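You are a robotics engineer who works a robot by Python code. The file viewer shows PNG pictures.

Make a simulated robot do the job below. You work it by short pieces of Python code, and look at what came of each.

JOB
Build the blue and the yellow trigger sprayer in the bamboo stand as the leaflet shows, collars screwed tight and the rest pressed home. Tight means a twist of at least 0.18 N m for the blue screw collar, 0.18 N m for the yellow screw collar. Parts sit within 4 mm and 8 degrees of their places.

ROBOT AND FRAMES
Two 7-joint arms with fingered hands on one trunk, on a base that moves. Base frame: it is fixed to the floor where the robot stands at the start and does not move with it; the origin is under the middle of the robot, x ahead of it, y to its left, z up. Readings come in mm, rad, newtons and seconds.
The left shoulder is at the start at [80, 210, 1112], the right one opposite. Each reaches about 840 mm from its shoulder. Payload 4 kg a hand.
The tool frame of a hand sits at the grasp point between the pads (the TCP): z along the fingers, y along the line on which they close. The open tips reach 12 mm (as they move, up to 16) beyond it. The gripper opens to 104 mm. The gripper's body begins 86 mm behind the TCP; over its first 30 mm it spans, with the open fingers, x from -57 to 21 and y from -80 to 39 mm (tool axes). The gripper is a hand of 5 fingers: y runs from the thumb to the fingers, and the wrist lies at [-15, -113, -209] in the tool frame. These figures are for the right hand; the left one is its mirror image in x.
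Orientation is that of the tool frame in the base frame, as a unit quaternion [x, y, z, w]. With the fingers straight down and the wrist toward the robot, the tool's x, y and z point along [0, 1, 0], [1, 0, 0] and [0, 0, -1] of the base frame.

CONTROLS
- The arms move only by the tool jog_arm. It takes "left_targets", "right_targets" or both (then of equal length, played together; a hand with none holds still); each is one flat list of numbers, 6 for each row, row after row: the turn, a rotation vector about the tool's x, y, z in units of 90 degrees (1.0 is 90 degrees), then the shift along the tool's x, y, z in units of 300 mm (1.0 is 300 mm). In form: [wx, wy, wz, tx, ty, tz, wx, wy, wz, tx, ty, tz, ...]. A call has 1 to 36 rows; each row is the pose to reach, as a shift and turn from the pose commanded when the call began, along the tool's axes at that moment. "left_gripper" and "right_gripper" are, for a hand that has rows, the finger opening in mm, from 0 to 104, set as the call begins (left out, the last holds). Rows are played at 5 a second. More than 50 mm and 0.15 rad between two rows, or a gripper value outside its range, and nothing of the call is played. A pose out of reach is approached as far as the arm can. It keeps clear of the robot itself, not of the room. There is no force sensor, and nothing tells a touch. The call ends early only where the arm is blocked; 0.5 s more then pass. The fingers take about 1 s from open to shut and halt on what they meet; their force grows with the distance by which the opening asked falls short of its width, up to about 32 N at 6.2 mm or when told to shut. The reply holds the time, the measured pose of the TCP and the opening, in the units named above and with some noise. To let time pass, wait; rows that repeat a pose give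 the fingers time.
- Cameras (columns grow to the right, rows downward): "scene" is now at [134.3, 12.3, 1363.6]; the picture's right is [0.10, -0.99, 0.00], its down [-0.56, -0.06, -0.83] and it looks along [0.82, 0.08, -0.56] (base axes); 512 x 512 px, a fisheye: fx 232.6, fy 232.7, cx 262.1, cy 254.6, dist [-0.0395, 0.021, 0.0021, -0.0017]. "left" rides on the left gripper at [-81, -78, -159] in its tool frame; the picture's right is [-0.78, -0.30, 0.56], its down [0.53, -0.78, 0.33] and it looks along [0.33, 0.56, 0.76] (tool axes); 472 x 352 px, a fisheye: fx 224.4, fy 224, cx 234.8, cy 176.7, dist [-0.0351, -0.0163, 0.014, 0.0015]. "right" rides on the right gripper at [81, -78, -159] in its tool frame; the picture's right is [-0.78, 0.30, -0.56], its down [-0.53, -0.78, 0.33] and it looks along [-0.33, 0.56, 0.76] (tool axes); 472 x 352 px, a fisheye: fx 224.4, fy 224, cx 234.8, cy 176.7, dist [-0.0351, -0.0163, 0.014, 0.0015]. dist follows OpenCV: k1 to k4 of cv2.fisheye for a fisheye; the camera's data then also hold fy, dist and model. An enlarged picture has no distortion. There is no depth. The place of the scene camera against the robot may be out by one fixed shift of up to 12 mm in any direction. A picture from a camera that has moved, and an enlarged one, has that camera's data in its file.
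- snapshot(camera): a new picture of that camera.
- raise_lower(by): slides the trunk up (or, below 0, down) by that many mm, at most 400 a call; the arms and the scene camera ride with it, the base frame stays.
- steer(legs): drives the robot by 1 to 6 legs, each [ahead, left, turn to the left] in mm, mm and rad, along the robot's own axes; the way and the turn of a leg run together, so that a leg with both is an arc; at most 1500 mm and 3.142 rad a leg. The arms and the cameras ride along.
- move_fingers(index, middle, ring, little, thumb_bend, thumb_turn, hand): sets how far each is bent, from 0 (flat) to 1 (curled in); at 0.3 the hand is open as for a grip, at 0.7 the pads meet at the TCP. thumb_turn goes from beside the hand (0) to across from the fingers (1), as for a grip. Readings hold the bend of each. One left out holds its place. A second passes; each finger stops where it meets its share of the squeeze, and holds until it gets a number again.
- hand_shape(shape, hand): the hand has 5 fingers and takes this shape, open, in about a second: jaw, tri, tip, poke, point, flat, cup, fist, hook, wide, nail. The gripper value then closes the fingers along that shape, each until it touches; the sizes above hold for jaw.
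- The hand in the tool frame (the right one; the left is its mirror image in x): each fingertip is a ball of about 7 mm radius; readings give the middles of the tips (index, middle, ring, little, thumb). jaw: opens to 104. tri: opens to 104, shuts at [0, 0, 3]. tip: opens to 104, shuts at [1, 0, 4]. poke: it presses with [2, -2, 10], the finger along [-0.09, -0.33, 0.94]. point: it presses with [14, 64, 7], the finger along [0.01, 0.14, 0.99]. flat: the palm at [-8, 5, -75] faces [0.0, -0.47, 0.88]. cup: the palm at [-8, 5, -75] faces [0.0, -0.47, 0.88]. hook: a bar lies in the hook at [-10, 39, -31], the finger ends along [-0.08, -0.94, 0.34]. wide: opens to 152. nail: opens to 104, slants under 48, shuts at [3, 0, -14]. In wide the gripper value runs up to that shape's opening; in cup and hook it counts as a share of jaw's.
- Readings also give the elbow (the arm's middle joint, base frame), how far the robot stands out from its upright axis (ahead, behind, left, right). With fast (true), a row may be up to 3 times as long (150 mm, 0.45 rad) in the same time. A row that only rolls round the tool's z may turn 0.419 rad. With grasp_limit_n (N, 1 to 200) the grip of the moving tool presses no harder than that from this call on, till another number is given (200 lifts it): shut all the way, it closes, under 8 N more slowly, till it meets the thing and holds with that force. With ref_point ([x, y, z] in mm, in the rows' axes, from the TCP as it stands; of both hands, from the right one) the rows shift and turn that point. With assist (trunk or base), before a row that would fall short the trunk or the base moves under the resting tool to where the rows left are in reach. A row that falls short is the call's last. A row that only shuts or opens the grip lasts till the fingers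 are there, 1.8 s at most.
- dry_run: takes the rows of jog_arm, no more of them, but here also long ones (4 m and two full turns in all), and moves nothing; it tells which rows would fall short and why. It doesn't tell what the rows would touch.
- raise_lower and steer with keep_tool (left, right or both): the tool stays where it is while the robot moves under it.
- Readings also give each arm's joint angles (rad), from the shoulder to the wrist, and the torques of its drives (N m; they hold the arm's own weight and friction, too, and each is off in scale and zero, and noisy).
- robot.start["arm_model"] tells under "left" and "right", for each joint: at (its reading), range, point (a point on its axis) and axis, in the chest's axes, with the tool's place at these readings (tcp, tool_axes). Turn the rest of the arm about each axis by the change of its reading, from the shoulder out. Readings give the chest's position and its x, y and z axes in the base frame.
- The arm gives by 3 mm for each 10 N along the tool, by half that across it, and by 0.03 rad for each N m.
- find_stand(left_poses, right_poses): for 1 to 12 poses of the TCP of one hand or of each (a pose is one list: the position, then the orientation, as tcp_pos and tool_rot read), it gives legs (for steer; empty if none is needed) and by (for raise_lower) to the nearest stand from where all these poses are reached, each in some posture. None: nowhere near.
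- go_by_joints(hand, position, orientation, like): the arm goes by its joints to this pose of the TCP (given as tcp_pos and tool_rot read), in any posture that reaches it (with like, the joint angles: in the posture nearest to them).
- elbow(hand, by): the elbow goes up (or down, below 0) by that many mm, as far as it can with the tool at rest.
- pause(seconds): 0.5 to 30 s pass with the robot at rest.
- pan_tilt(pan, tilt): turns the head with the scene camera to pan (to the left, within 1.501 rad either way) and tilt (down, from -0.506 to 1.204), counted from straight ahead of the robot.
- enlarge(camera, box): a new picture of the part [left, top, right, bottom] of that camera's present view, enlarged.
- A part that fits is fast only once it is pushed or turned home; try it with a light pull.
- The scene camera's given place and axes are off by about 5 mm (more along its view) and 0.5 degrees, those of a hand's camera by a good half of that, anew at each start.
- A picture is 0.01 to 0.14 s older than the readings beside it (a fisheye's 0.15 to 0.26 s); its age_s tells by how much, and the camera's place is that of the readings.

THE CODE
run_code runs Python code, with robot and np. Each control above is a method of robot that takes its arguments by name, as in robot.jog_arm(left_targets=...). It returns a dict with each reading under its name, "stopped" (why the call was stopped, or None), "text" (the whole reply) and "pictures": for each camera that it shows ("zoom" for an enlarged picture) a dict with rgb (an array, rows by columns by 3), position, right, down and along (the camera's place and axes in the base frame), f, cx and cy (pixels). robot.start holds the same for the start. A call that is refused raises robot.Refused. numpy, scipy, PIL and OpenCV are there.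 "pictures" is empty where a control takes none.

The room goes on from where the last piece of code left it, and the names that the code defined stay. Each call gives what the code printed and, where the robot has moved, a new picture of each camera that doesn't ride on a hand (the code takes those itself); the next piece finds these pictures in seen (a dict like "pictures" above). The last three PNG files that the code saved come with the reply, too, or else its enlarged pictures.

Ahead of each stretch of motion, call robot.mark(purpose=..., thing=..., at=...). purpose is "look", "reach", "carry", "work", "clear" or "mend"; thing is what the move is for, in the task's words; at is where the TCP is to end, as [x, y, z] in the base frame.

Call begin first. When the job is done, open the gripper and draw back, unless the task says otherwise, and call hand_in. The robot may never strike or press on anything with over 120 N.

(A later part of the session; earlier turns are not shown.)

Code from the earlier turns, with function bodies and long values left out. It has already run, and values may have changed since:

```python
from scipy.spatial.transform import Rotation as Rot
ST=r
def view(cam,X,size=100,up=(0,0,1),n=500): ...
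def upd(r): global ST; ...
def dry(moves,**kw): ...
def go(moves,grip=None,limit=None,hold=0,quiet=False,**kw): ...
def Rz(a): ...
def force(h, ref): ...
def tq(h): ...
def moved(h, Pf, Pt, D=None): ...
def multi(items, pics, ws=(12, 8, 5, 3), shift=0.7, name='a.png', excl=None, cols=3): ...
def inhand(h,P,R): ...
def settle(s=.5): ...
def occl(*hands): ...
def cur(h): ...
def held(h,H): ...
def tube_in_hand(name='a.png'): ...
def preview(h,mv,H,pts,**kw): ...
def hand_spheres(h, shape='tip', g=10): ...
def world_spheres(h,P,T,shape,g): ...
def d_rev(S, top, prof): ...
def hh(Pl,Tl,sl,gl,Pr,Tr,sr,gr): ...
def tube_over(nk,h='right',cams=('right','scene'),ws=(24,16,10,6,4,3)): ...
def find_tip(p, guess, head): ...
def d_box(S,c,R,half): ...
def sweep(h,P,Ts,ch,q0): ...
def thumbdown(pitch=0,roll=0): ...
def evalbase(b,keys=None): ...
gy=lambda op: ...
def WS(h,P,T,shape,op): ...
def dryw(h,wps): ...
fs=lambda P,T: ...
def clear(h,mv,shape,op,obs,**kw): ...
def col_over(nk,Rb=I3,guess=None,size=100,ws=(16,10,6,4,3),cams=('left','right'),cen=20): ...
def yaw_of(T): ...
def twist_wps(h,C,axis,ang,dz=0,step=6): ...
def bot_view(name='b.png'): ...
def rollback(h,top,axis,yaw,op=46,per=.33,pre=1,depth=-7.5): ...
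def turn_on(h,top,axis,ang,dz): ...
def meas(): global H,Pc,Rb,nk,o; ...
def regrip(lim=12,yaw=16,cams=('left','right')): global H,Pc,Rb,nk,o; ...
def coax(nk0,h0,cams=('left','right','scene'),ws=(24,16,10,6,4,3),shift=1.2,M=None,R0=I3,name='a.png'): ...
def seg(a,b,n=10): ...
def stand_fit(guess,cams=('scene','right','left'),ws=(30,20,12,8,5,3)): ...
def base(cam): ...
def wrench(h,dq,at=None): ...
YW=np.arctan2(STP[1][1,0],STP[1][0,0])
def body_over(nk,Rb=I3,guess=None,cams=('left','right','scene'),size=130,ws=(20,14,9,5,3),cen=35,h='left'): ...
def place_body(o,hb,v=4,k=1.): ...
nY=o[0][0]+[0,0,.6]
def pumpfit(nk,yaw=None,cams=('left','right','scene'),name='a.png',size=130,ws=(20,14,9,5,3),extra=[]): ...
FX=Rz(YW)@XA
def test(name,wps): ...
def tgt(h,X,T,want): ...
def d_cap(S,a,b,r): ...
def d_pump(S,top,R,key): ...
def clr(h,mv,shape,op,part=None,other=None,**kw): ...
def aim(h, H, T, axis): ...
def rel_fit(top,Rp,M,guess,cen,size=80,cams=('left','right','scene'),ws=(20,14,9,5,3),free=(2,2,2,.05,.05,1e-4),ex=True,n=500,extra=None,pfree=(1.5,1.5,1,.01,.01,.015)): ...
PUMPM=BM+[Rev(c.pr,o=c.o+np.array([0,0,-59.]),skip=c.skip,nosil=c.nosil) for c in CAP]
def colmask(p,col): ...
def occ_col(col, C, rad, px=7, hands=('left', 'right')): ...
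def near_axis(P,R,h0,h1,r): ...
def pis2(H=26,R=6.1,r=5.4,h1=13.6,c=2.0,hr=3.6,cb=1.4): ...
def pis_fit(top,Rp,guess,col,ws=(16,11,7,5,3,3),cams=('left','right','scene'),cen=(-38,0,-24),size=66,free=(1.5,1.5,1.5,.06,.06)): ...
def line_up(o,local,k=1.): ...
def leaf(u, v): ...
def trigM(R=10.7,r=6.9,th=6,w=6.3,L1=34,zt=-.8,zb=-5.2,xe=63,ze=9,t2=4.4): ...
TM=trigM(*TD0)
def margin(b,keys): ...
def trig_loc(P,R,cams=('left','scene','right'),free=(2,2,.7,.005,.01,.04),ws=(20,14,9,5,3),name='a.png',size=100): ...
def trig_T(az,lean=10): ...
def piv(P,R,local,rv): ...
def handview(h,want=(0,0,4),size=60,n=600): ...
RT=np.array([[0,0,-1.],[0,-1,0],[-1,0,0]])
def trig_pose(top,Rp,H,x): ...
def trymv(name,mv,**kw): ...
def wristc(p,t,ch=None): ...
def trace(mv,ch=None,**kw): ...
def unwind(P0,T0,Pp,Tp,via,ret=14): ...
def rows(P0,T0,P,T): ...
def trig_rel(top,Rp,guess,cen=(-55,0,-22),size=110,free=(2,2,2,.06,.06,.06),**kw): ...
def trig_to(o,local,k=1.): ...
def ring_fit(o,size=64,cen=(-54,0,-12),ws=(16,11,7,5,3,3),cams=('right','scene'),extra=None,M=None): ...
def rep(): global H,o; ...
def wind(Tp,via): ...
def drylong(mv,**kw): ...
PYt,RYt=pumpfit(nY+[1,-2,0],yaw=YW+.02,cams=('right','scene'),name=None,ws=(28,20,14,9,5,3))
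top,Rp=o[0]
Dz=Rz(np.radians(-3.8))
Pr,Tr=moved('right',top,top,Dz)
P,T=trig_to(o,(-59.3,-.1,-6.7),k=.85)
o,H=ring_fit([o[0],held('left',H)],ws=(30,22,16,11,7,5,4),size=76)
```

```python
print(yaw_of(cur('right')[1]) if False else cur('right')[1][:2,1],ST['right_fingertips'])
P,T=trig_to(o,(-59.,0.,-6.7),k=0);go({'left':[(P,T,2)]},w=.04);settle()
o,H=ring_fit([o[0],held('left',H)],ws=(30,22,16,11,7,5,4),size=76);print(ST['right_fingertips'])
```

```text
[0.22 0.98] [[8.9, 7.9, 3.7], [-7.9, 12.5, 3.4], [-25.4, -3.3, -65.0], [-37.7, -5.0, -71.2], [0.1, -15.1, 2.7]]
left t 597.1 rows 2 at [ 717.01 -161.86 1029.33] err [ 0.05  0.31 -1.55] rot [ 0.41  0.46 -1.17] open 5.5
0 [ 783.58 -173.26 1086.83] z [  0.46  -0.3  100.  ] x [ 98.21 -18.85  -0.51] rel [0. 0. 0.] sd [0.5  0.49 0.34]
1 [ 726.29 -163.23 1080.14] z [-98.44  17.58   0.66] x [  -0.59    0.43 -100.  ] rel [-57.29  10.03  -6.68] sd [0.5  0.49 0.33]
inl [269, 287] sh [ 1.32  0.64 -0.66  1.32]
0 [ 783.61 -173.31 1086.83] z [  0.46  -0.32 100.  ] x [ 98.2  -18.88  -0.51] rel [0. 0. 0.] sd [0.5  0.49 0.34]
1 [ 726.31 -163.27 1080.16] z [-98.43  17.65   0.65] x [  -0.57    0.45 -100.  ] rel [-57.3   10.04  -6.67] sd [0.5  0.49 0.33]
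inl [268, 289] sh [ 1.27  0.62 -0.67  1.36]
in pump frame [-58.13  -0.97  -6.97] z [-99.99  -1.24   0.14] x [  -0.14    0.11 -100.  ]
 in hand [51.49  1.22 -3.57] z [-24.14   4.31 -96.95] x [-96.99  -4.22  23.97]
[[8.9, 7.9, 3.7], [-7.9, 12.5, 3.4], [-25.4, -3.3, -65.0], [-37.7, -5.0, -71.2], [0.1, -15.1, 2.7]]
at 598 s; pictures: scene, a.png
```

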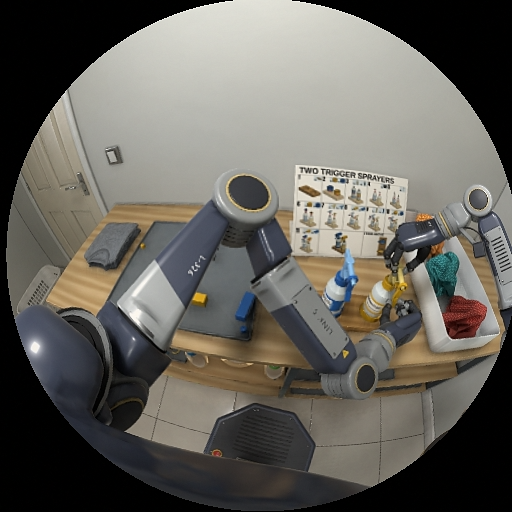

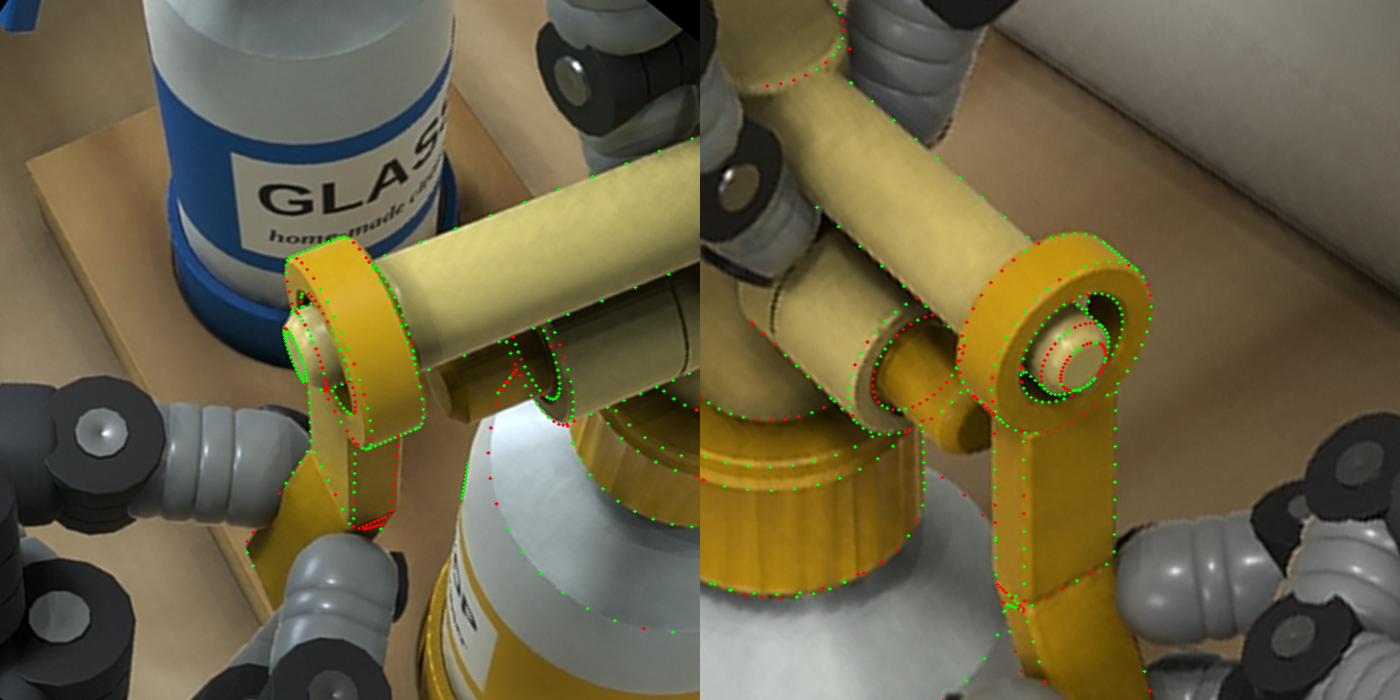

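```python
robot.mark(purpose='work',thing='yellow trigger',at=[725,-163,1030])
P1,T1=trig_to(o,(-58.2,0.,-6.7),k=0);P2,T2=trig_to(o,(-50.3,0,-6.7),k=0);t0=tq('left')
go({'left':[(P1,T1,.7),(P2,T2,2.2)]},blend=.3);settle();print(force('left',t0))
o,H=ring_fit([o[0],held('left',H)],ws=(36,28,22,16,11,7,5,4),size=84,cen=(-48,0,-20))
```

```text
left t 599.2 rows 6 at [ 724.68 -163.31 1030.38] err [-0.34 -0.78  0.79] rot [ 0.04 -0.8   0.61] open 7.4
[ 0.14 -1.73 -1.58]
0 [ 784.25 -173.76 1086.7 ] z [  0.69  -0.11 100.  ] x [ 98.1  -19.38  -0.7 ] rel [0. 0. 0.] sd [0.49 0.49 0.33]
1 [ 733.93 -164.81 1080.24] z [-96.46  25.31   7.44] x [ -6.66   3.9  -99.7 ] rel [-50.32   8.95  -6.46] sd [0.49 0.5  0.33]
inl [260, 246] sh [ 0.85  0.44 -0.92  1.38]
0 [ 784.41 -173.8  1086.44] z [  0.7   -0.06 100.  ] x [ 98.1  -19.37  -0.7 ] rel [0. 0. 0.] sd [0.49 0.49 0.32]
1 [ 734.05 -164.84 1080.08] z [-96.04  26.66   8.12] x [ -7.26   4.21 -99.65] rel [-50.37   8.95  -6.36] sd [0.49 0.5  0.33]
inl [260, 243] sh [ 0.68  0.39 -0.82  1.31]
in pump frame [-51.1   -0.97  -6.72] z [-99.44   7.54   7.43] x [ -7.24   2.8  -99.7 ]
 in hand [50.26  1.16 -2.75] z [-16.34  -4.74 -98.54] x [-98.4   -6.44  16.63]
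at 600 s; pictures: scene, a.png
```

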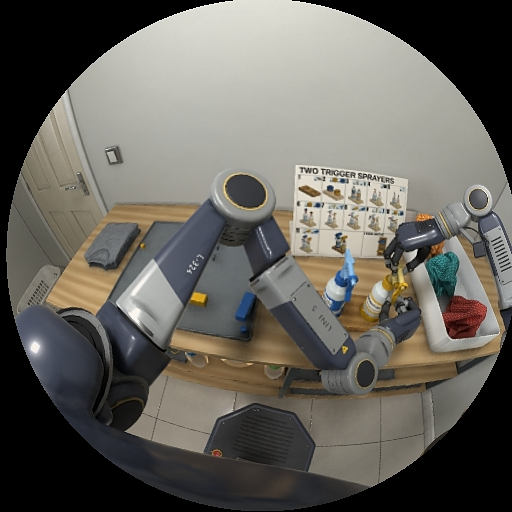

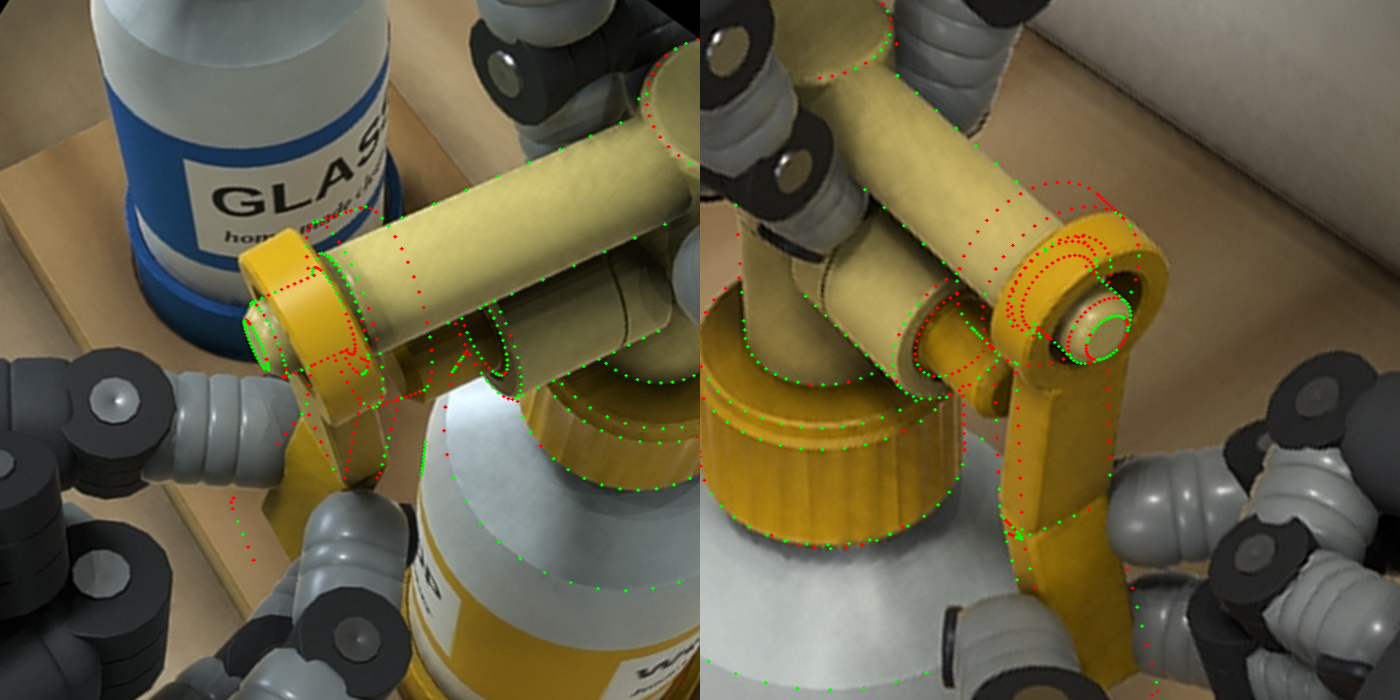

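```python
top,Rp=o[0];g=(top+Rp@np.array([-58.3,0,-6.7]),Rp@Rot.from_rotvec([0,np.radians(-9),0]).as_matrix()@RT)
o,H=ring_fit([o[0],g],ws=(36,28,22,16,11,7,5,4),size=100,cen=(-50,0,-26))
tp=np.array(ST['left_fingertips'])[[0,1,4]];print('tips in trigger frame',(tp-H[0])@H[1])
```

```text
0 [ 784.59 -173.7  1086.08] z [  0.86  -0.04 100.  ] x [ 98.13 -19.21  -0.85] rel [0. 0. 0.] sd [0.49 0.5  0.31]
1 [ 727.05 -163.44 1080.03] z [-97.9   16.73 -11.63] x [ 11.72  -0.44 -99.31] rel [-57.54  10.26  -6.06] sd [0.49 0.5  0.3 ]
inl [291, 328] sh [ 0.5   0.43 -0.68  1.07]
0 [ 784.39 -173.76 1086.27] z [  0.8   -0.06 100.  ] x [ 98.13 -19.24  -0.79] rel [0. 0. 0.] sd [0.49 0.49 0.31]
1 [ 727.17 -163.63 1080.08] z [-98.11  15.71 -11.3 ] x [ 11.42  -0.12 -99.35] rel [-57.22  10.13  -6.19] sd [0.49 0.49 0.3 ]
inl [284, 326] sh [ 0.63  0.35 -0.74  1.21]
in pump frame [-58.04  -1.06  -6.65] z [-99.21  -3.45 -12.09] x [ 12.02   2.17 -99.25]
 in hand [48.53  1.48 -9.51] z [-35.49   5.62 -93.32] x [-93.41  -6.27  35.15]
tips in trigger frame [[ 58.27  10.79   7.58]
 [ 40.72  11.21   1.87]
 [ 50.97 -11.62   5.29]]
at 600 s; pictures: a.png
```

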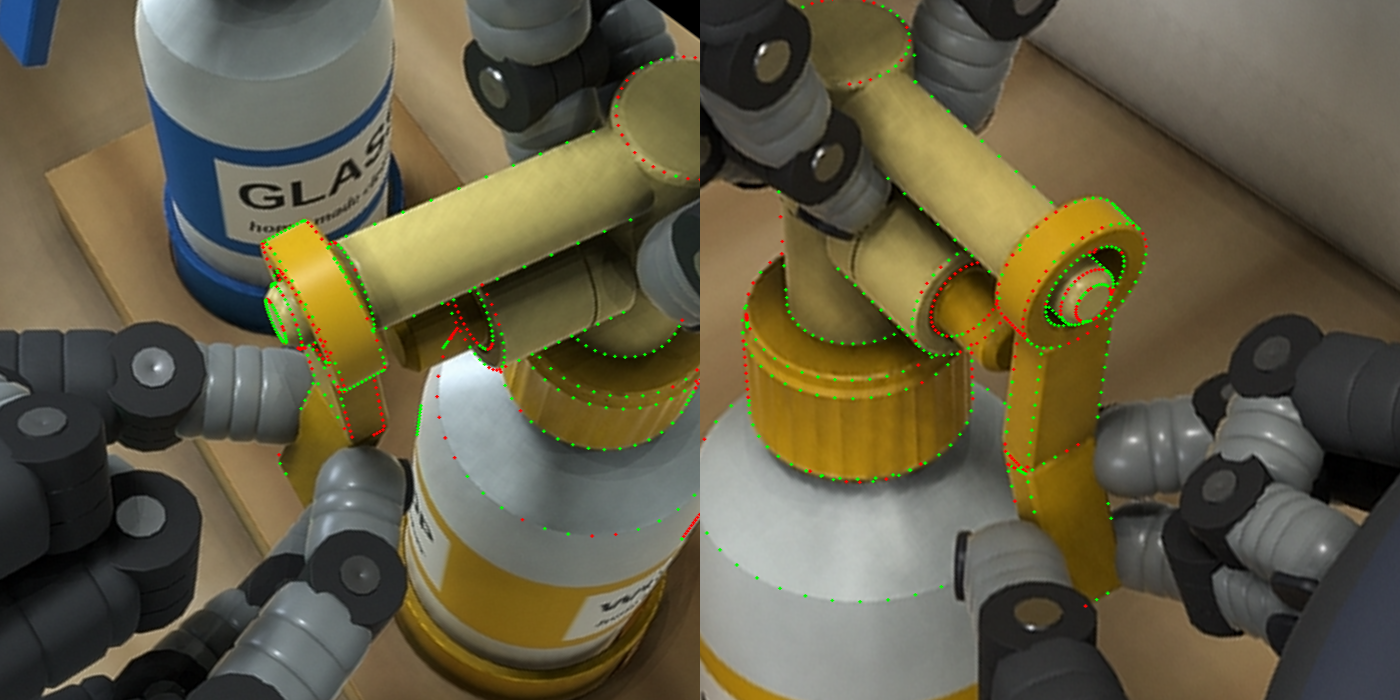

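```python
P,T=trig_to(o,(-58.4,.15,-6.7),k=.9);print(P-cur('left')[0]);go({'left':[(P,T,2.5)]},w=.045);settle()
o,H=ring_fit([o[0],held('left',H)],ws=(36,28,22,16,11,7,5,4),size=84,cen=(-52,0,-18))
```

```text
[-5.52  1.6   0.55]
left t 600.9 rows 3 at [ 718.03 -161.51 1030.04] err [-0.91  0.39 -1.19] rot [-0.73  1.59  0.75] open 7.4
0 [ 784.3  -173.23 1086.13] z [  0.61  -0.16 100.  ] x [ 97.34 -22.89  -0.63] rel [0. 0. 0.] sd [0.5  0.49 0.33]
1 [ 728.53 -160.95 1079.93] z [-98.22  18.58   2.61] x [ -2.95  -1.56 -99.94] rel [-55.76  12.28  -6.19] sd [0.49 0.5  0.32]
inl [250, 315] sh [ 0.84  0.31 -0.87  0.95]
0 [ 784.4  -173.26 1086.17] z [  0.58  -0.31 100.  ] x [ 97.29 -23.13  -0.64] rel [0. 0. 0.] sd [0.5  0.49 0.33]
1 [ 728.78 -160.94 1079.92] z [-98.29  18.19   2.98] x [ -3.28  -1.32 -99.94] rel [-55.62  12.32  -6.25] sd [0.49 0.5  0.32]
inl [254, 315] sh [ 0.8   0.44 -0.68  1.02]
in pump frame [-56.92  -0.89  -6.61] z [-99.85  -5.03   2.35] x [ -2.25  -2.2  -99.95]
 in hand [50.38  0.09 -7.92] z [-32.41   6.39 -94.39] x [-94.58  -4.21  32.19]
at 601 s; pictures: scene, a.png
```

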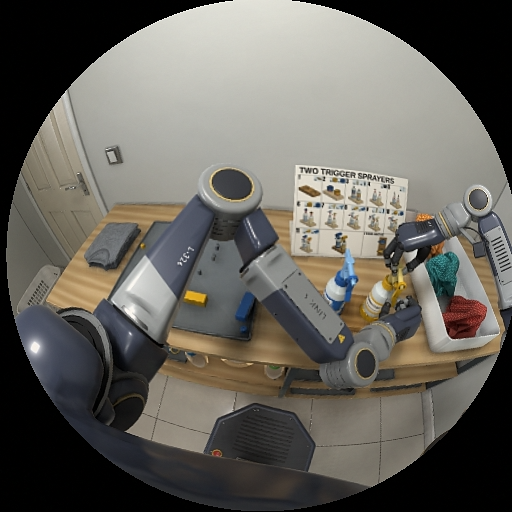

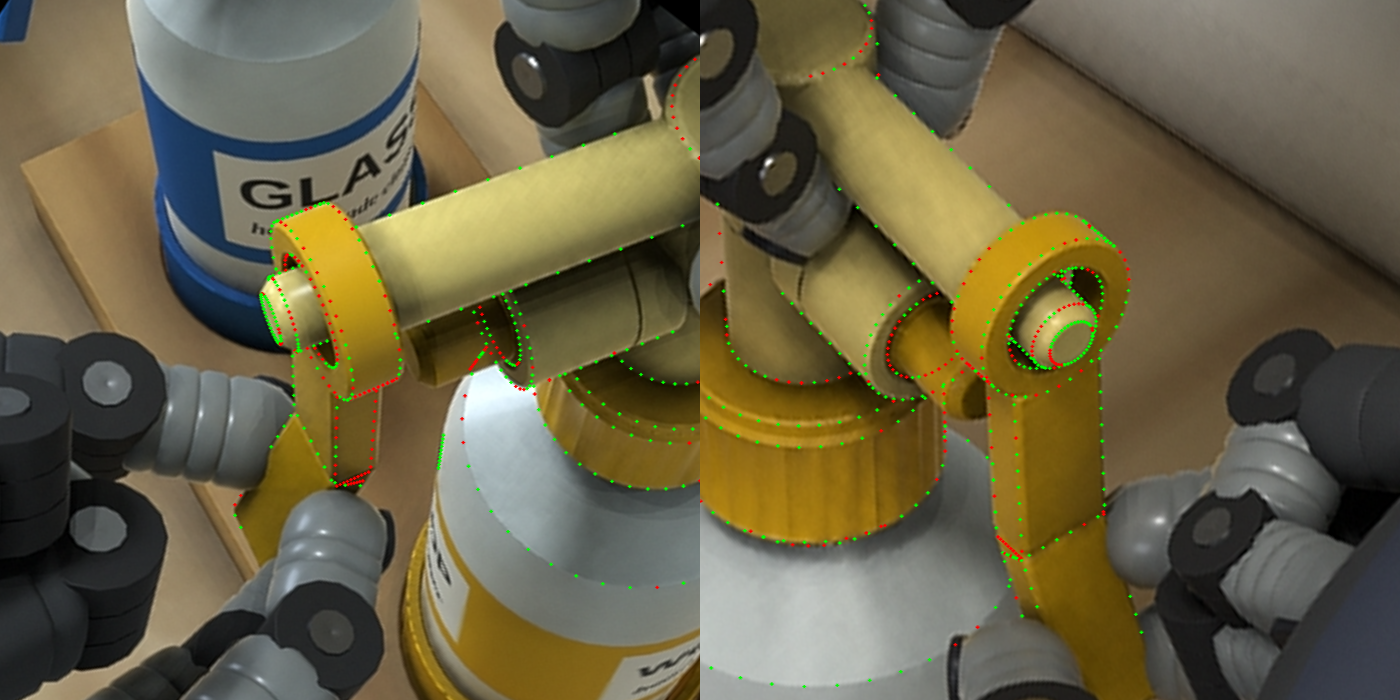

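```python
P,T=trig_to(o,(-53.,-.1,-6.7),k=.8);print(P-cur('left')[0]);go({'left':[(P,T,2.)]},w=.03);settle()
o,H=ring_fit([o[0],piv(*held('left',H),(50,0,4),(0,1.5,0))],ws=(36,28,22,16,11,7,5,4),size=84,cen=(-52,0,-18));print(ST['right_fingertips'],cur('right')[1][:2,1])
```

```text
[ 5.09  0.88 -0.33]
left t 602.5 rows 3 at [ 723.83 -159.94 1030.  ] err [0.56 0.6  0.29] rot [-3.88  0.88 -3.28] open 7.4
0 [ 784.74 -173.05 1086.47] z [  0.52  -0.3  100.  ] x [ 97.25 -23.29  -0.58] rel [0. 0. 0.] sd [0.49 0.48 0.32]
1 [ 734.2  -161.44 1079.82] z [-97.49  22.01   3.44] x [ -3.48   0.18 -99.94] rel [-50.54  11.61  -6.65] sd [0.49 0.49 0.32]
inl [277, 330] sh [ 1.18  0.44 -0.83  1.07]
0 [ 784.95 -173.16 1086.48] z [  0.52  -0.31 100.  ] x [ 97.25 -23.3   -0.58] rel [0. 0. 0.] sd [0.49 0.48 0.32]
1 [ 734.4  -161.54 1079.84] z [-97.44  22.2    3.52] x [ -3.56   0.21 -99.94] rel [-50.55  11.62  -6.64] sd [0.49 0.49 0.32]
inl [274, 332] sh [ 0.95  0.47 -0.75  1.22]
in pump frame [-51.83  -0.49  -6.94] z [-99.95  -1.11   2.94] x [ -2.94  -0.81 -99.95]
 in hand [50.41  0.89 -6.5 ] z [-30.15   6.75 -95.11] x [-95.33  -4.12  29.92]
[[8.9, 7.5, 3.1], [-10.9, 12.7, 2.5], [-25.4, -3.3, -65.0], [-37.7, -5.0, -71.2], [0.3, -14.2, 3.4]] [0.22 0.98]
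at 603 s; pictures: scene, a.png
```

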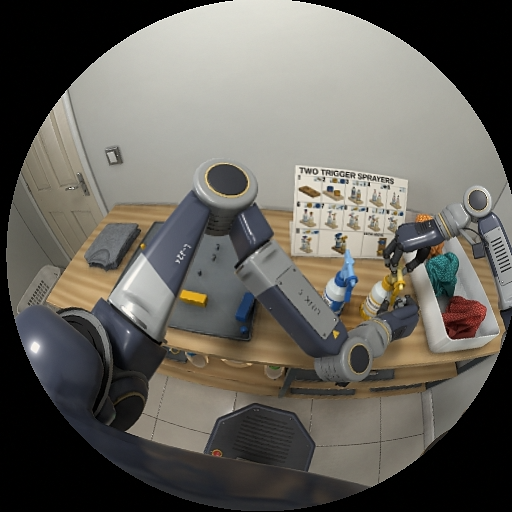

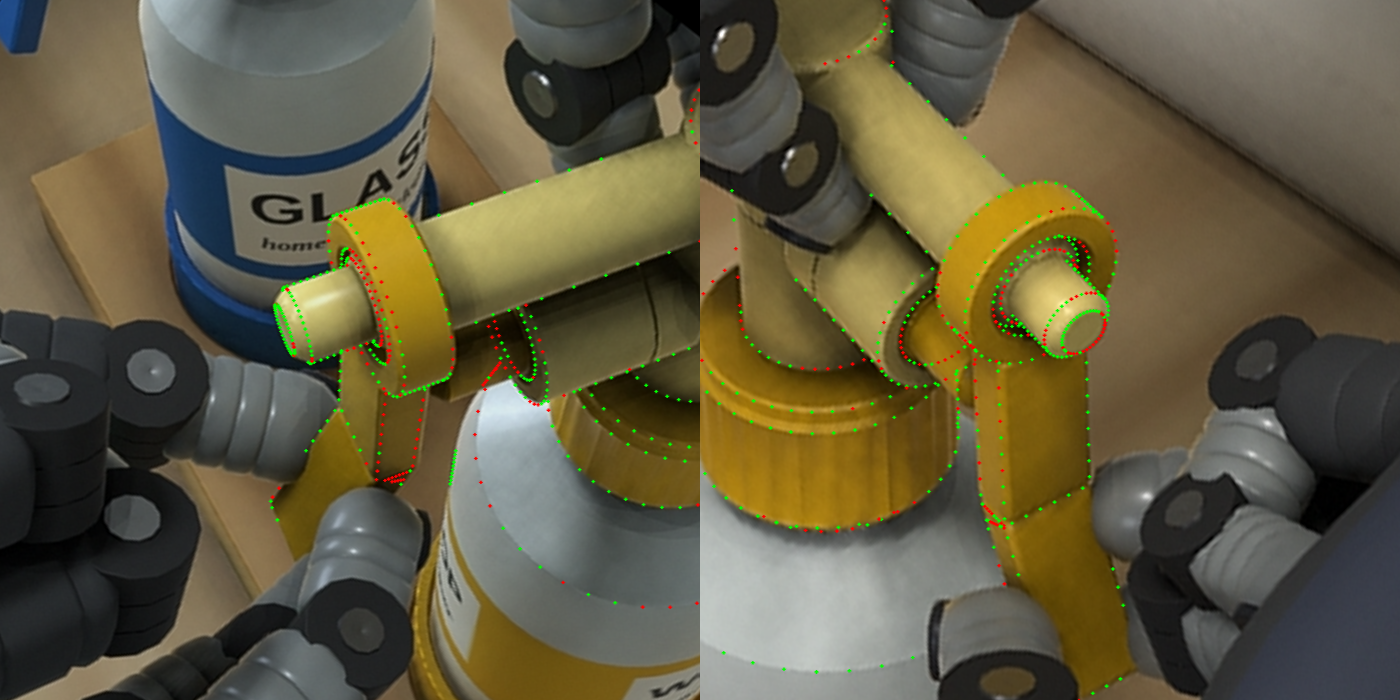

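```python
top,Rp=o[0];ring=o[1][0]
Tg=Rp@Rz(-YW)@thumbdown(3,0)
Pg=tgt('left',ring,Tg,(0,1.4,2.8));P,T=cur('left')
robot.mark(purpose='reach',thing='yellow trigger',at=Pg.round().tolist())
mv={'left':[(P+[0,0,1.5],T,1.),(Pg-FX*1,Tg,14),(Pg,Tg,8)]}
dry(mv,blend=2)
go(mv,grip={'left':34},limit=200,blend=2);settle()
o,H=ring_fit(o,ws=(36,28,22,16,11,7,5,4),size=100,cen=(-48,0,-20));print(ST['left_fingertips'])
```

```text
7 rows: every row is in reach
left fingertips at the last pose, as now bent (base frame): [[735.0, -170.0, 1071.0], [735.0, -171.0, 1089.0], [671.0, -140.0, 1110.0], [667.0, -138.0, 1122.0], [739.0, -147.0, 1080.0]]
left t 605.9 rows 7 at [ 734.05 -160.83 1080.38] err [ 2.04 -1.3   0.38] rot [ 4.88  6.72 -2.32] open 34.1
0 [ 785.5  -173.22 1086.05] z [  0.64  -0.31 100.  ] x [ 98.14 -19.18  -0.69] rel [0. 0. 0.] sd [0.49 0.5  0.3 ]
1 [ 734.42 -162.74 1079.94] z [-98.01  19.69  -2.3 ] x [  2.23  -0.57 -99.97] rel [-51.09  10.48  -6.11] sd [0.49 0.51 0.31]
inl [249, 314] sh [ 0.54  0.26 -0.58  0.98]
0 [ 785.58 -173.23 1085.97] z [  0.68  -0.18 100.  ] x [ 98.18 -18.98  -0.71] rel [0. 0. 0.] sd [0.49 0.5  0.3 ]
1 [ 734.45 -162.83 1079.91] z [-98.05  19.48  -2.54] x [  2.45  -0.68 -99.97] rel [-51.13  10.41  -6.05] sd [0.49 0.5  0.31]
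inl [249, 308] sh [ 0.41  0.18 -0.61  1.  ]
in pump frame [-52.13   0.51  -6.42] z [-99.95   0.51  -3.24] x [  3.24  -0.26 -99.95]
 in hand [-0.62  1.35  1.09] z [ -9.13   4.18 -99.49] x [-99.58   0.57   9.16]
[[-9.4, 24.7, 3.6], [7.4, 23.9, 3.5], [25.1, -6.7, -55.0], [35.8, -8.9, -62.3], [-0.1, -24.6, 2.5]]
at 606 s; pictures: scene, a.png
```

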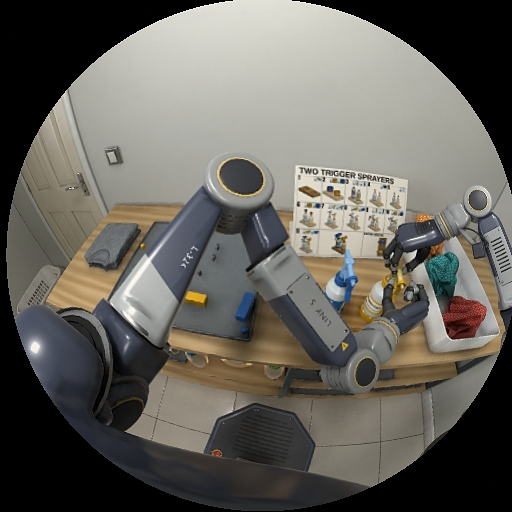

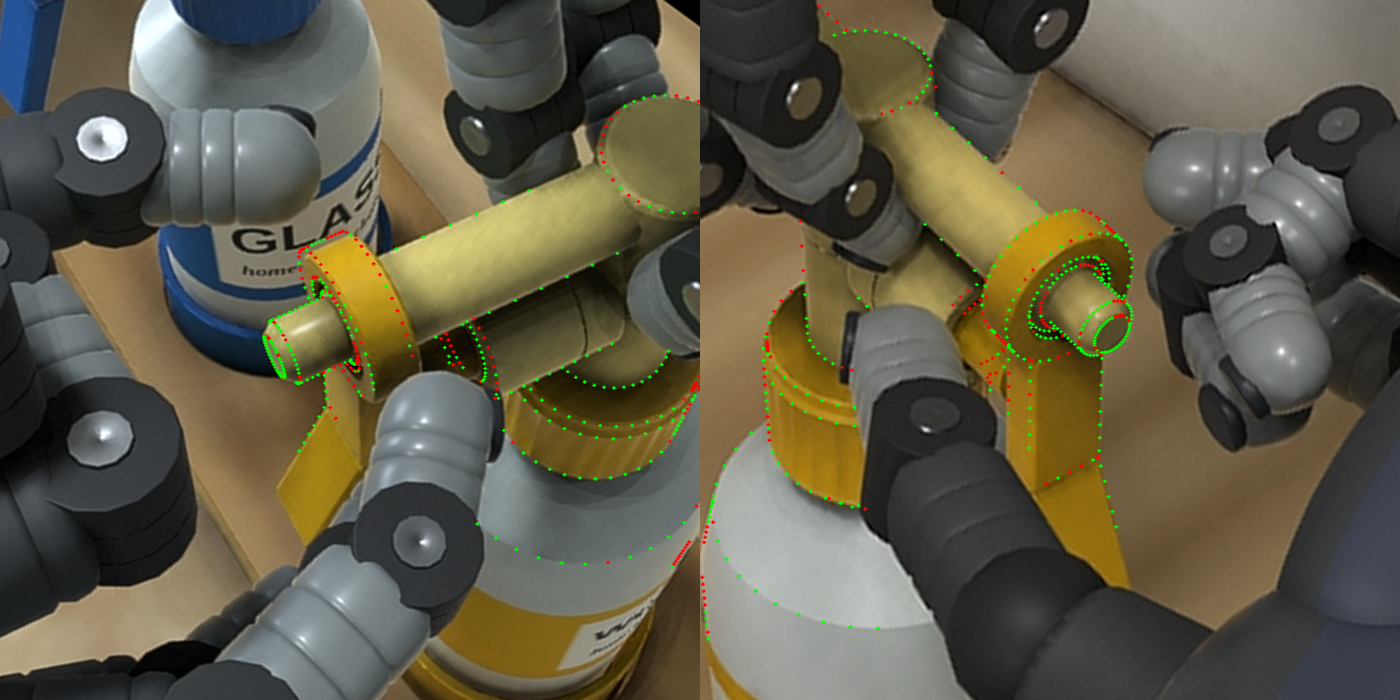

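```python
r=upd(robot.jog_arm(left_targets=[0,0,0,-.4/300,0,-.7/300]*5,left_gripper=0.,grasp_limit_n=14));settle();rep()
```

```text
0 [ 785.75 -173.16 1085.56] z [  0.73  -0.15 100.  ] x [ 97.97 -20.03  -0.75] rel [0. 0. 0.] sd [0.48 0.5  0.29]
1 [ 734.52 -163.29 1079.64] z [-96.52  20.06 -16.8 ] x [ 13.03 -18.84 -97.34] rel [-51.23   9.87  -5.92] sd [0.49 0.51 0.31]
inl [277, 258] sh [ 0.25  0.09 -0.53  0.98]
0 [ 785.78 -173.11 1085.39] z [  0.73  -0.13 100.  ] x [ 97.97 -20.05  -0.74] rel [0. 0. 0.] sd [0.48 0.5  0.29]
1 [ 734.51 -163.04 1079.42] z [-95.28  23.96 -18.67] x [ 13.98 -19.96 -96.98] rel [-51.27  10.07  -5.97] sd [0.48 0.51 0.31]
inl [285, 262] sh [ 0.27  0.06 -0.46  0.85]
in pump frame [-52.2   -0.41  -6.35] z [-98.     4.37 -19.39] x [ 18.42 -16.73 -96.85]
 in hand [0.21 1.97 3.7 ] z [-25.12  -0.79 -96.79] x [-95.51  16.43  24.65]
14.3 [[-8.3, 15.3, 3.4], [7.9, 13.3, 3.4], [24.8, -5.6, -65.3], [37.4, -6.6, -70.6], [0.2, -14.3, 3.7]] 11.6
at 609 s; pictures: scene, a.png
```

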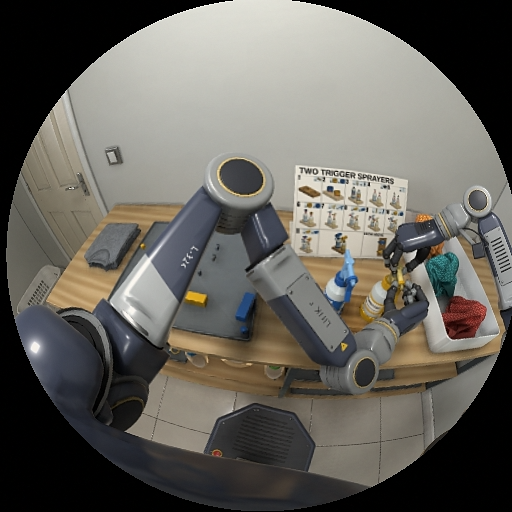

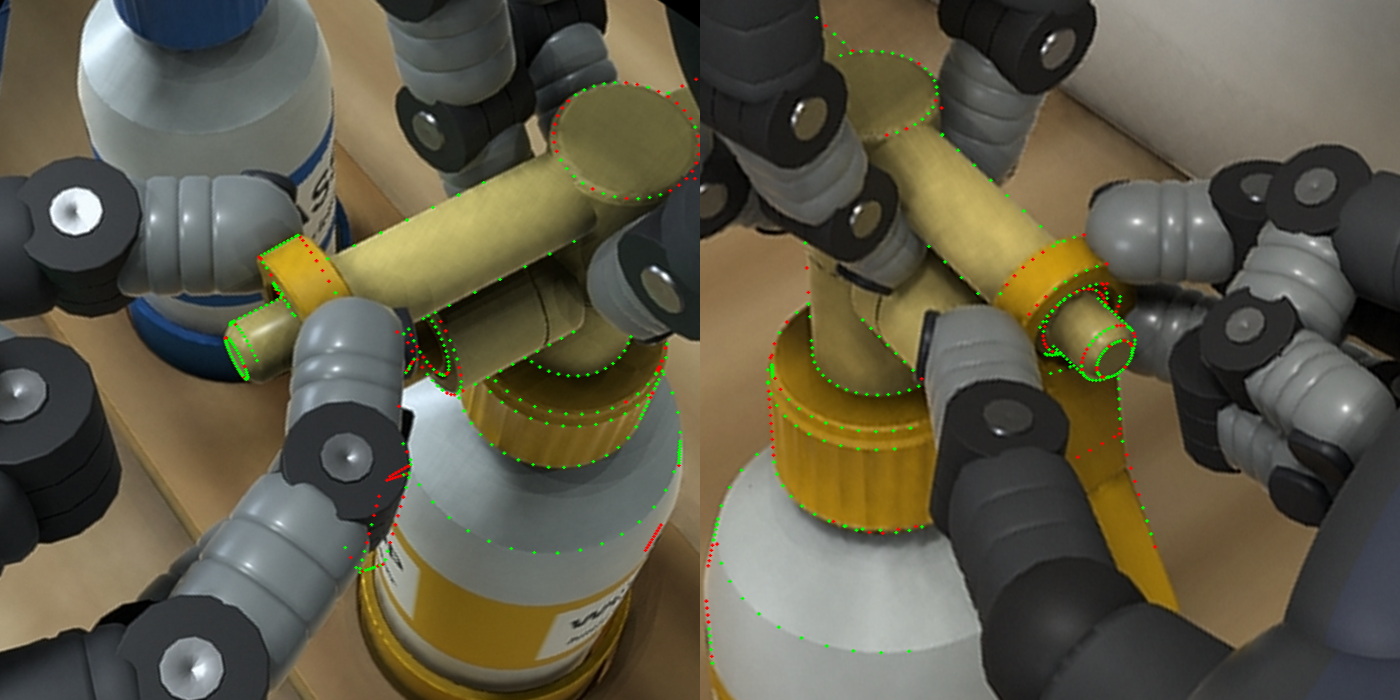

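```python
top,Rp=o[0]
def trig_on(o0,x,roll):
    top,Rp=o0;return (top+Rp@np.array([x,0,-6.7]),Rp@Rot.from_rotvec([np.radians(roll),0,0]).as_matrix()@RT)
def ring_fit3(o,size=110,cen=(-46,0,-26),ws=(30,22,16,11,7,5,4),cams=('right','scene','left'),free=(2,1,1,.015,.015,.08)):
    (top,Rp),g=o
    pcs=[view(c,top+Rp@np.array(cen,float),size,n=640) for c in cams]
    for w in(ws,ws[2:]):
        q=multi([(PUMPM,top,Rp,(1.5,1.5,1,.006,.006,.02)),(TM,g[0],g[1],free)],pcs,ws=w,shift=.8,excl=occl('left','right'),cols=len(cams));(top,Rp),g=q
    x=Rp.T@g[1][:,0];print('in pump frame',Rp.T@(g[0]-top),'z',Rp.T@g[1][:,2]*100,'roll %.1f'%np.degrees(np.arctan2(x[1],-x[2])),'pump yaw err %.1f'%np.degrees(np.arctan2(Rp[1,0],Rp[0,0])-YW))
    return q,inhand('left',*g)
o,H=ring_fit3([o[0],trig_on(o[0],-51.3,-6)])
```

```text
0 [ 785.35 -172.8  1085.01] z [  0.83   0.08 100.  ] x [ 97.97 -20.01  -0.79] rel [0. 0. 0.] sd [0.27 0.35 0.25]
1 [ 734.25 -162.08 1078.23] z [-98.17  18.94  -2.  ] x [ -0.39 -12.47 -99.22] rel [-51.1   10.72  -6.79] sd [0.27 0.35 0.26]
inl [250, 270, 397] sh [ 0.72 -0.14 -0.57  0.23  0.68  0.04]
0 [ 785.34 -172.7  1084.9 ] z [  0.83   0.15 100.  ] x [ 97.99 -19.96  -0.79] rel [0. 0. 0.] sd [0.27 0.35 0.25]
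1 [ 734.23 -162.01 1078.12] z [-98.22  18.65  -2.25] x [ -0.13 -12.65 -99.2 ] rel [-51.11  10.69  -6.78] sd [0.27 0.35 0.26]
inl [252, 272, 403] sh [ 0.78 -0.16 -0.54  0.11  0.73 -0.05]
in pump frame [-52.16   0.3   -7.19] z [-99.94  -1.32  -3.04] roll -7.0 pump yaw err -4.6
 in hand [-1.13  1.04  3.28] z [ -8.83   5.01 -99.48] x [-98.75  12.65   9.4 ]
at 609 s; pictures: a.png
```

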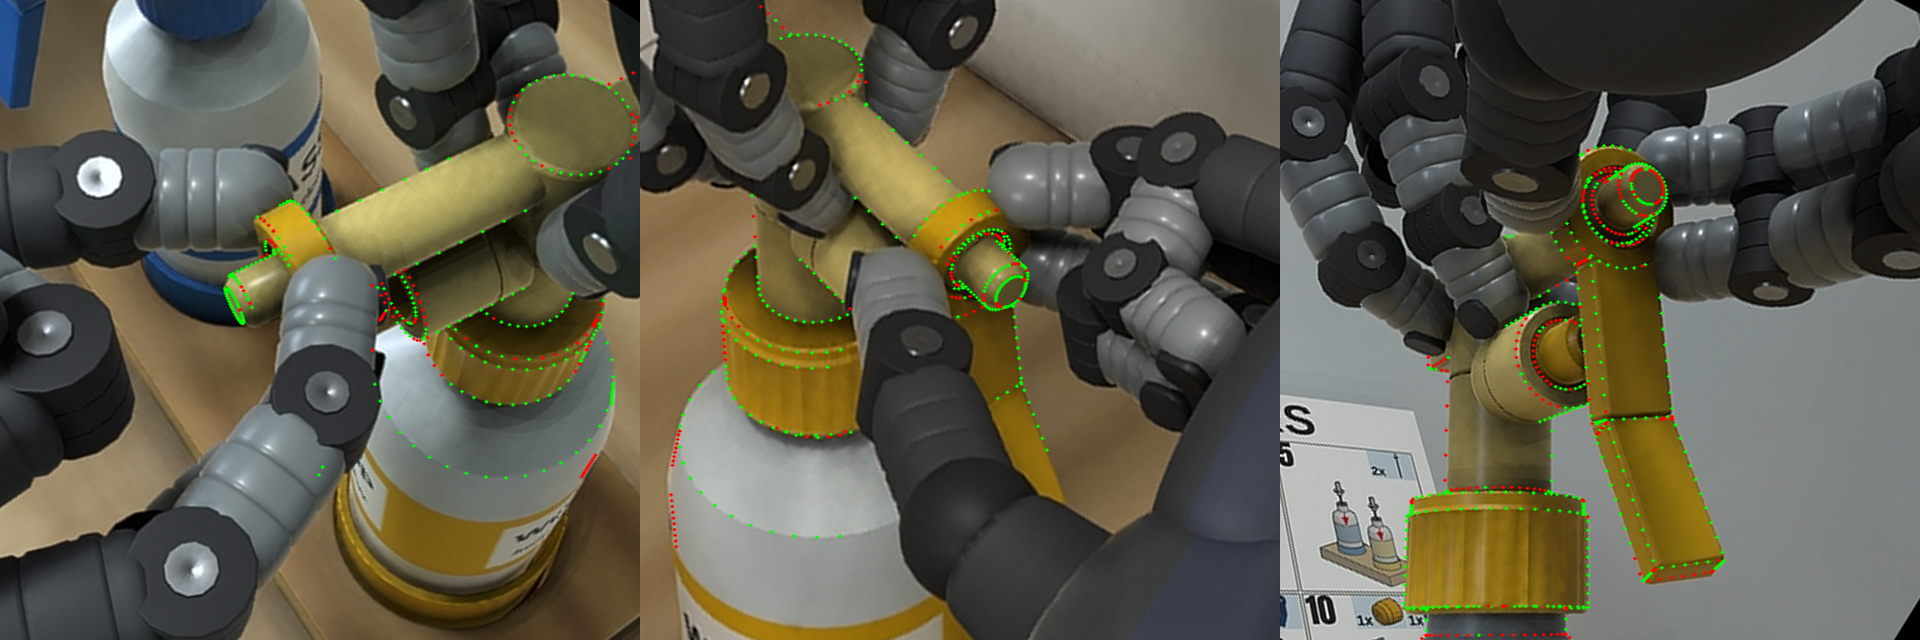

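```python
robot.mark(purpose='work',thing='yellow trigger',at=[739,-162,1079])
ax=o[0][1][:,0];D=Rot.from_rotvec(ax*np.radians(7.5)).as_matrix();P,T=moved('left',o[1][0],o[1][0],D)
go({'left':[(P,T)]},w=.05);settle()
o,H=ring_fit3([o[0],trig_on(o[0],-52.2,-1)])
```

```text
left t 610.1 rows 3 at [ 730.98 -159.58 1079.98] err [-0.36  0.85  0.38] rot [ 2.99 -5.67  0.34] open 13.0
0 [ 785.35 -172.57 1085.13] z [  0.95   0.03 100.  ] x [ 97.94 -20.18  -0.93] rel [0. 0. 0.] sd [0.29 0.34 0.26]
1 [ 733.59 -161.59 1078.77] z [-98.26  18.58   0.72] x [ -0.35   2.01 -99.98] rel [-51.76  10.98  -6.36] sd [0.29 0.34 0.26]
inl [251, 259, 346] sh [ 1.22  0.12 -0.48  0.02 -0.37 -0.04]
0 [ 785.38 -172.46 1085.18] z [  0.95   0.03 100.  ] x [ 97.94 -20.19  -0.93] rel [0. 0. 0.] sd [0.29 0.34 0.26]
1 [ 733.62 -161.5  1078.8 ] z [-98.42  17.66   0.76] x [ -0.39   2.1  -99.98] rel [-51.75  10.97  -6.37] sd [0.29 0.34 0.26]
inl [253, 260, 350] sh [ 1.27  0.23 -0.39  0.01 -0.27  0.02]
in pump frame [-52.84   0.31  -6.86] z [-99.97  -2.57  -0.17] roll 1.3 pump yaw err -4.8
 in hand [-0.87  1.61  2.84] z [ -5.04   5.83 -99.7 ] x [-99.14  11.74   5.7 ]
at 611 s; pictures: scene, a.png
```

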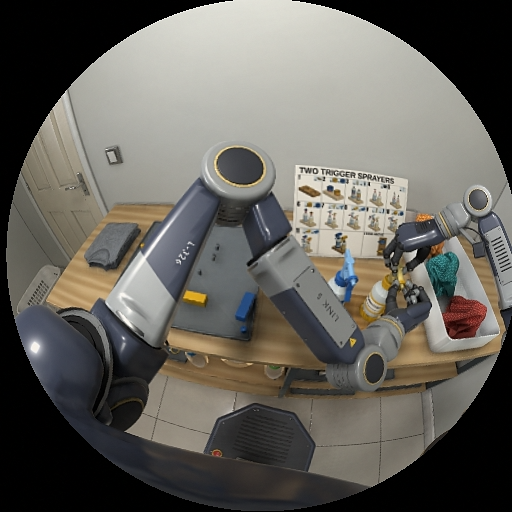

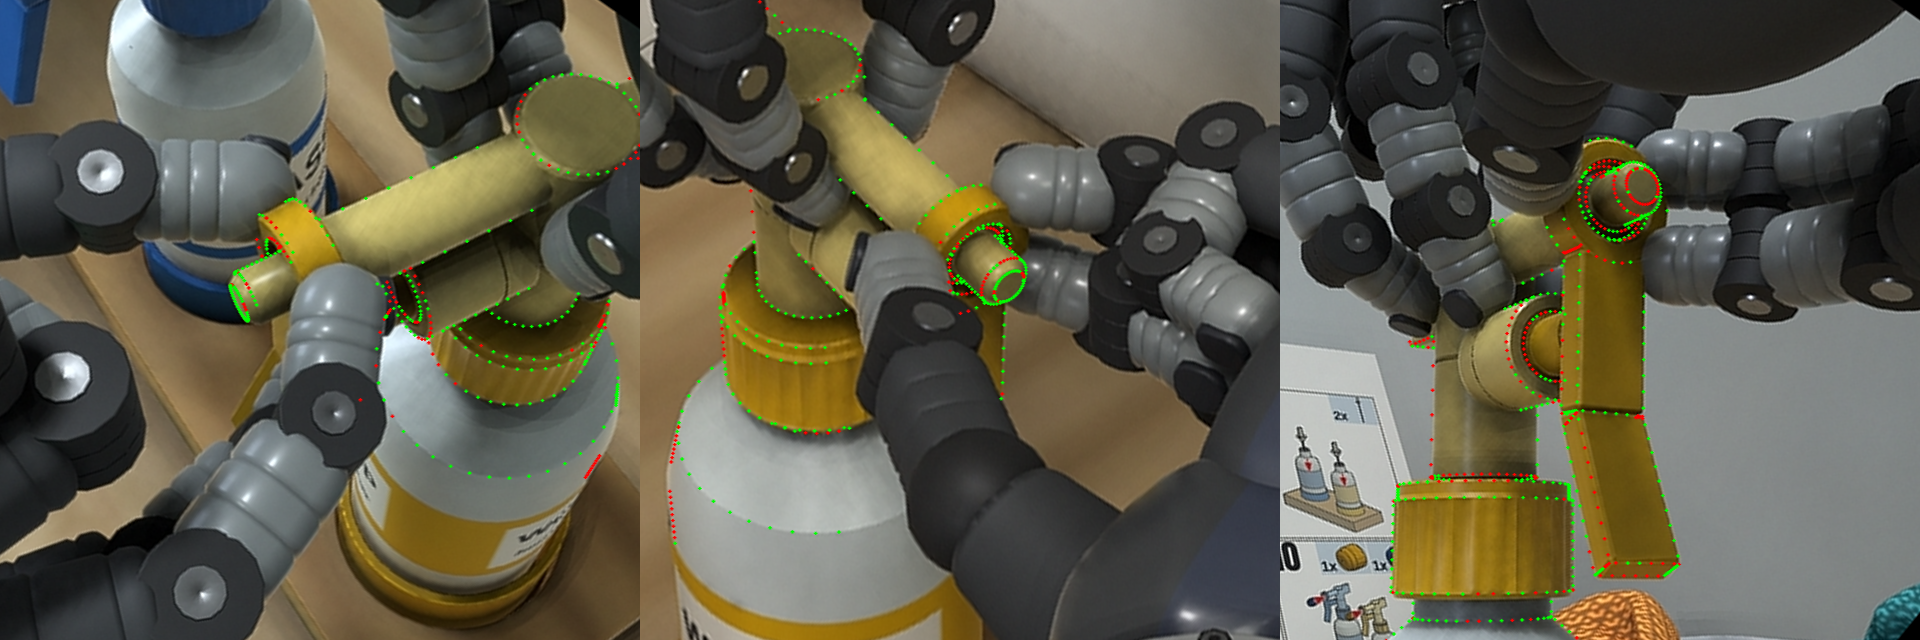

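```python
t0=tq('left');ax=o[0][1][:,0];top_a=o[0][0];P,T=cur('left')
go({'left':[(P+ax*11,T,3)]});settle();print(force('left',t0))
o,H=ring_fit3([(o[0][0]+ax*2.5,o[0][1]),trig_on((o[0][0]+ax*2.5,o[0][1]),-50.8,1)]);print('pump moved',o[0][0]-top_a,ST['left_opening'])
```

```text
left t 612.0 rows 5 at [ 737.81 -162.67 1081.32] err [-4.24 -1.02  1.35] rot [ 0.08 -1.87 -5.29] open 14.1
[-5.91  0.14  1.22]
0 [ 788.81 -172.73 1085.6 ] z [ 2.16 -0.02 99.98] x [ 98.33 -18.06  -2.13] rel [0. 0. 0.] sd [0.28 0.33 0.25]
1 [ 738.95 -163.96 1079.84] z [-98.4   17.74   1.34] x [ -0.82   3.   -99.95] rel [-49.86   8.77  -5.76] sd [0.29 0.34 0.26]
inl [244, 244, 369] sh [ 0.25 -0.46 -0.14  0.03  0.46 -0.39]
0 [ 788.92 -172.84 1085.7 ] z [ 2.24 -0.01 99.97] x [ 98.35 -17.96  -2.21] rel [0. 0. 0.] sd [0.28 0.33 0.25]
1 [ 739.12 -164.1  1079.94] z [-98.72  15.85   1.81] x [ -1.31   3.25 -99.94] rel [-49.8    8.74  -5.76] sd [0.29 0.34 0.26]
inl [236, 255, 385] sh [ 0.06 -0.44 -0.17  0.23  0.4  -0.29]
in pump frame [-50.42  -0.32  -6.87] z [-99.98  -2.14  -0.41] roll 1.9 pump yaw err -3.5
 in hand [-1.14  1.34  1.58] z [ -3.48   7.96 -99.62] x [-99.31  10.89   4.34]
pump moved [ 3.54 -0.38  0.52] 14.1
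at 613 s; pictures: scene, a.png
```

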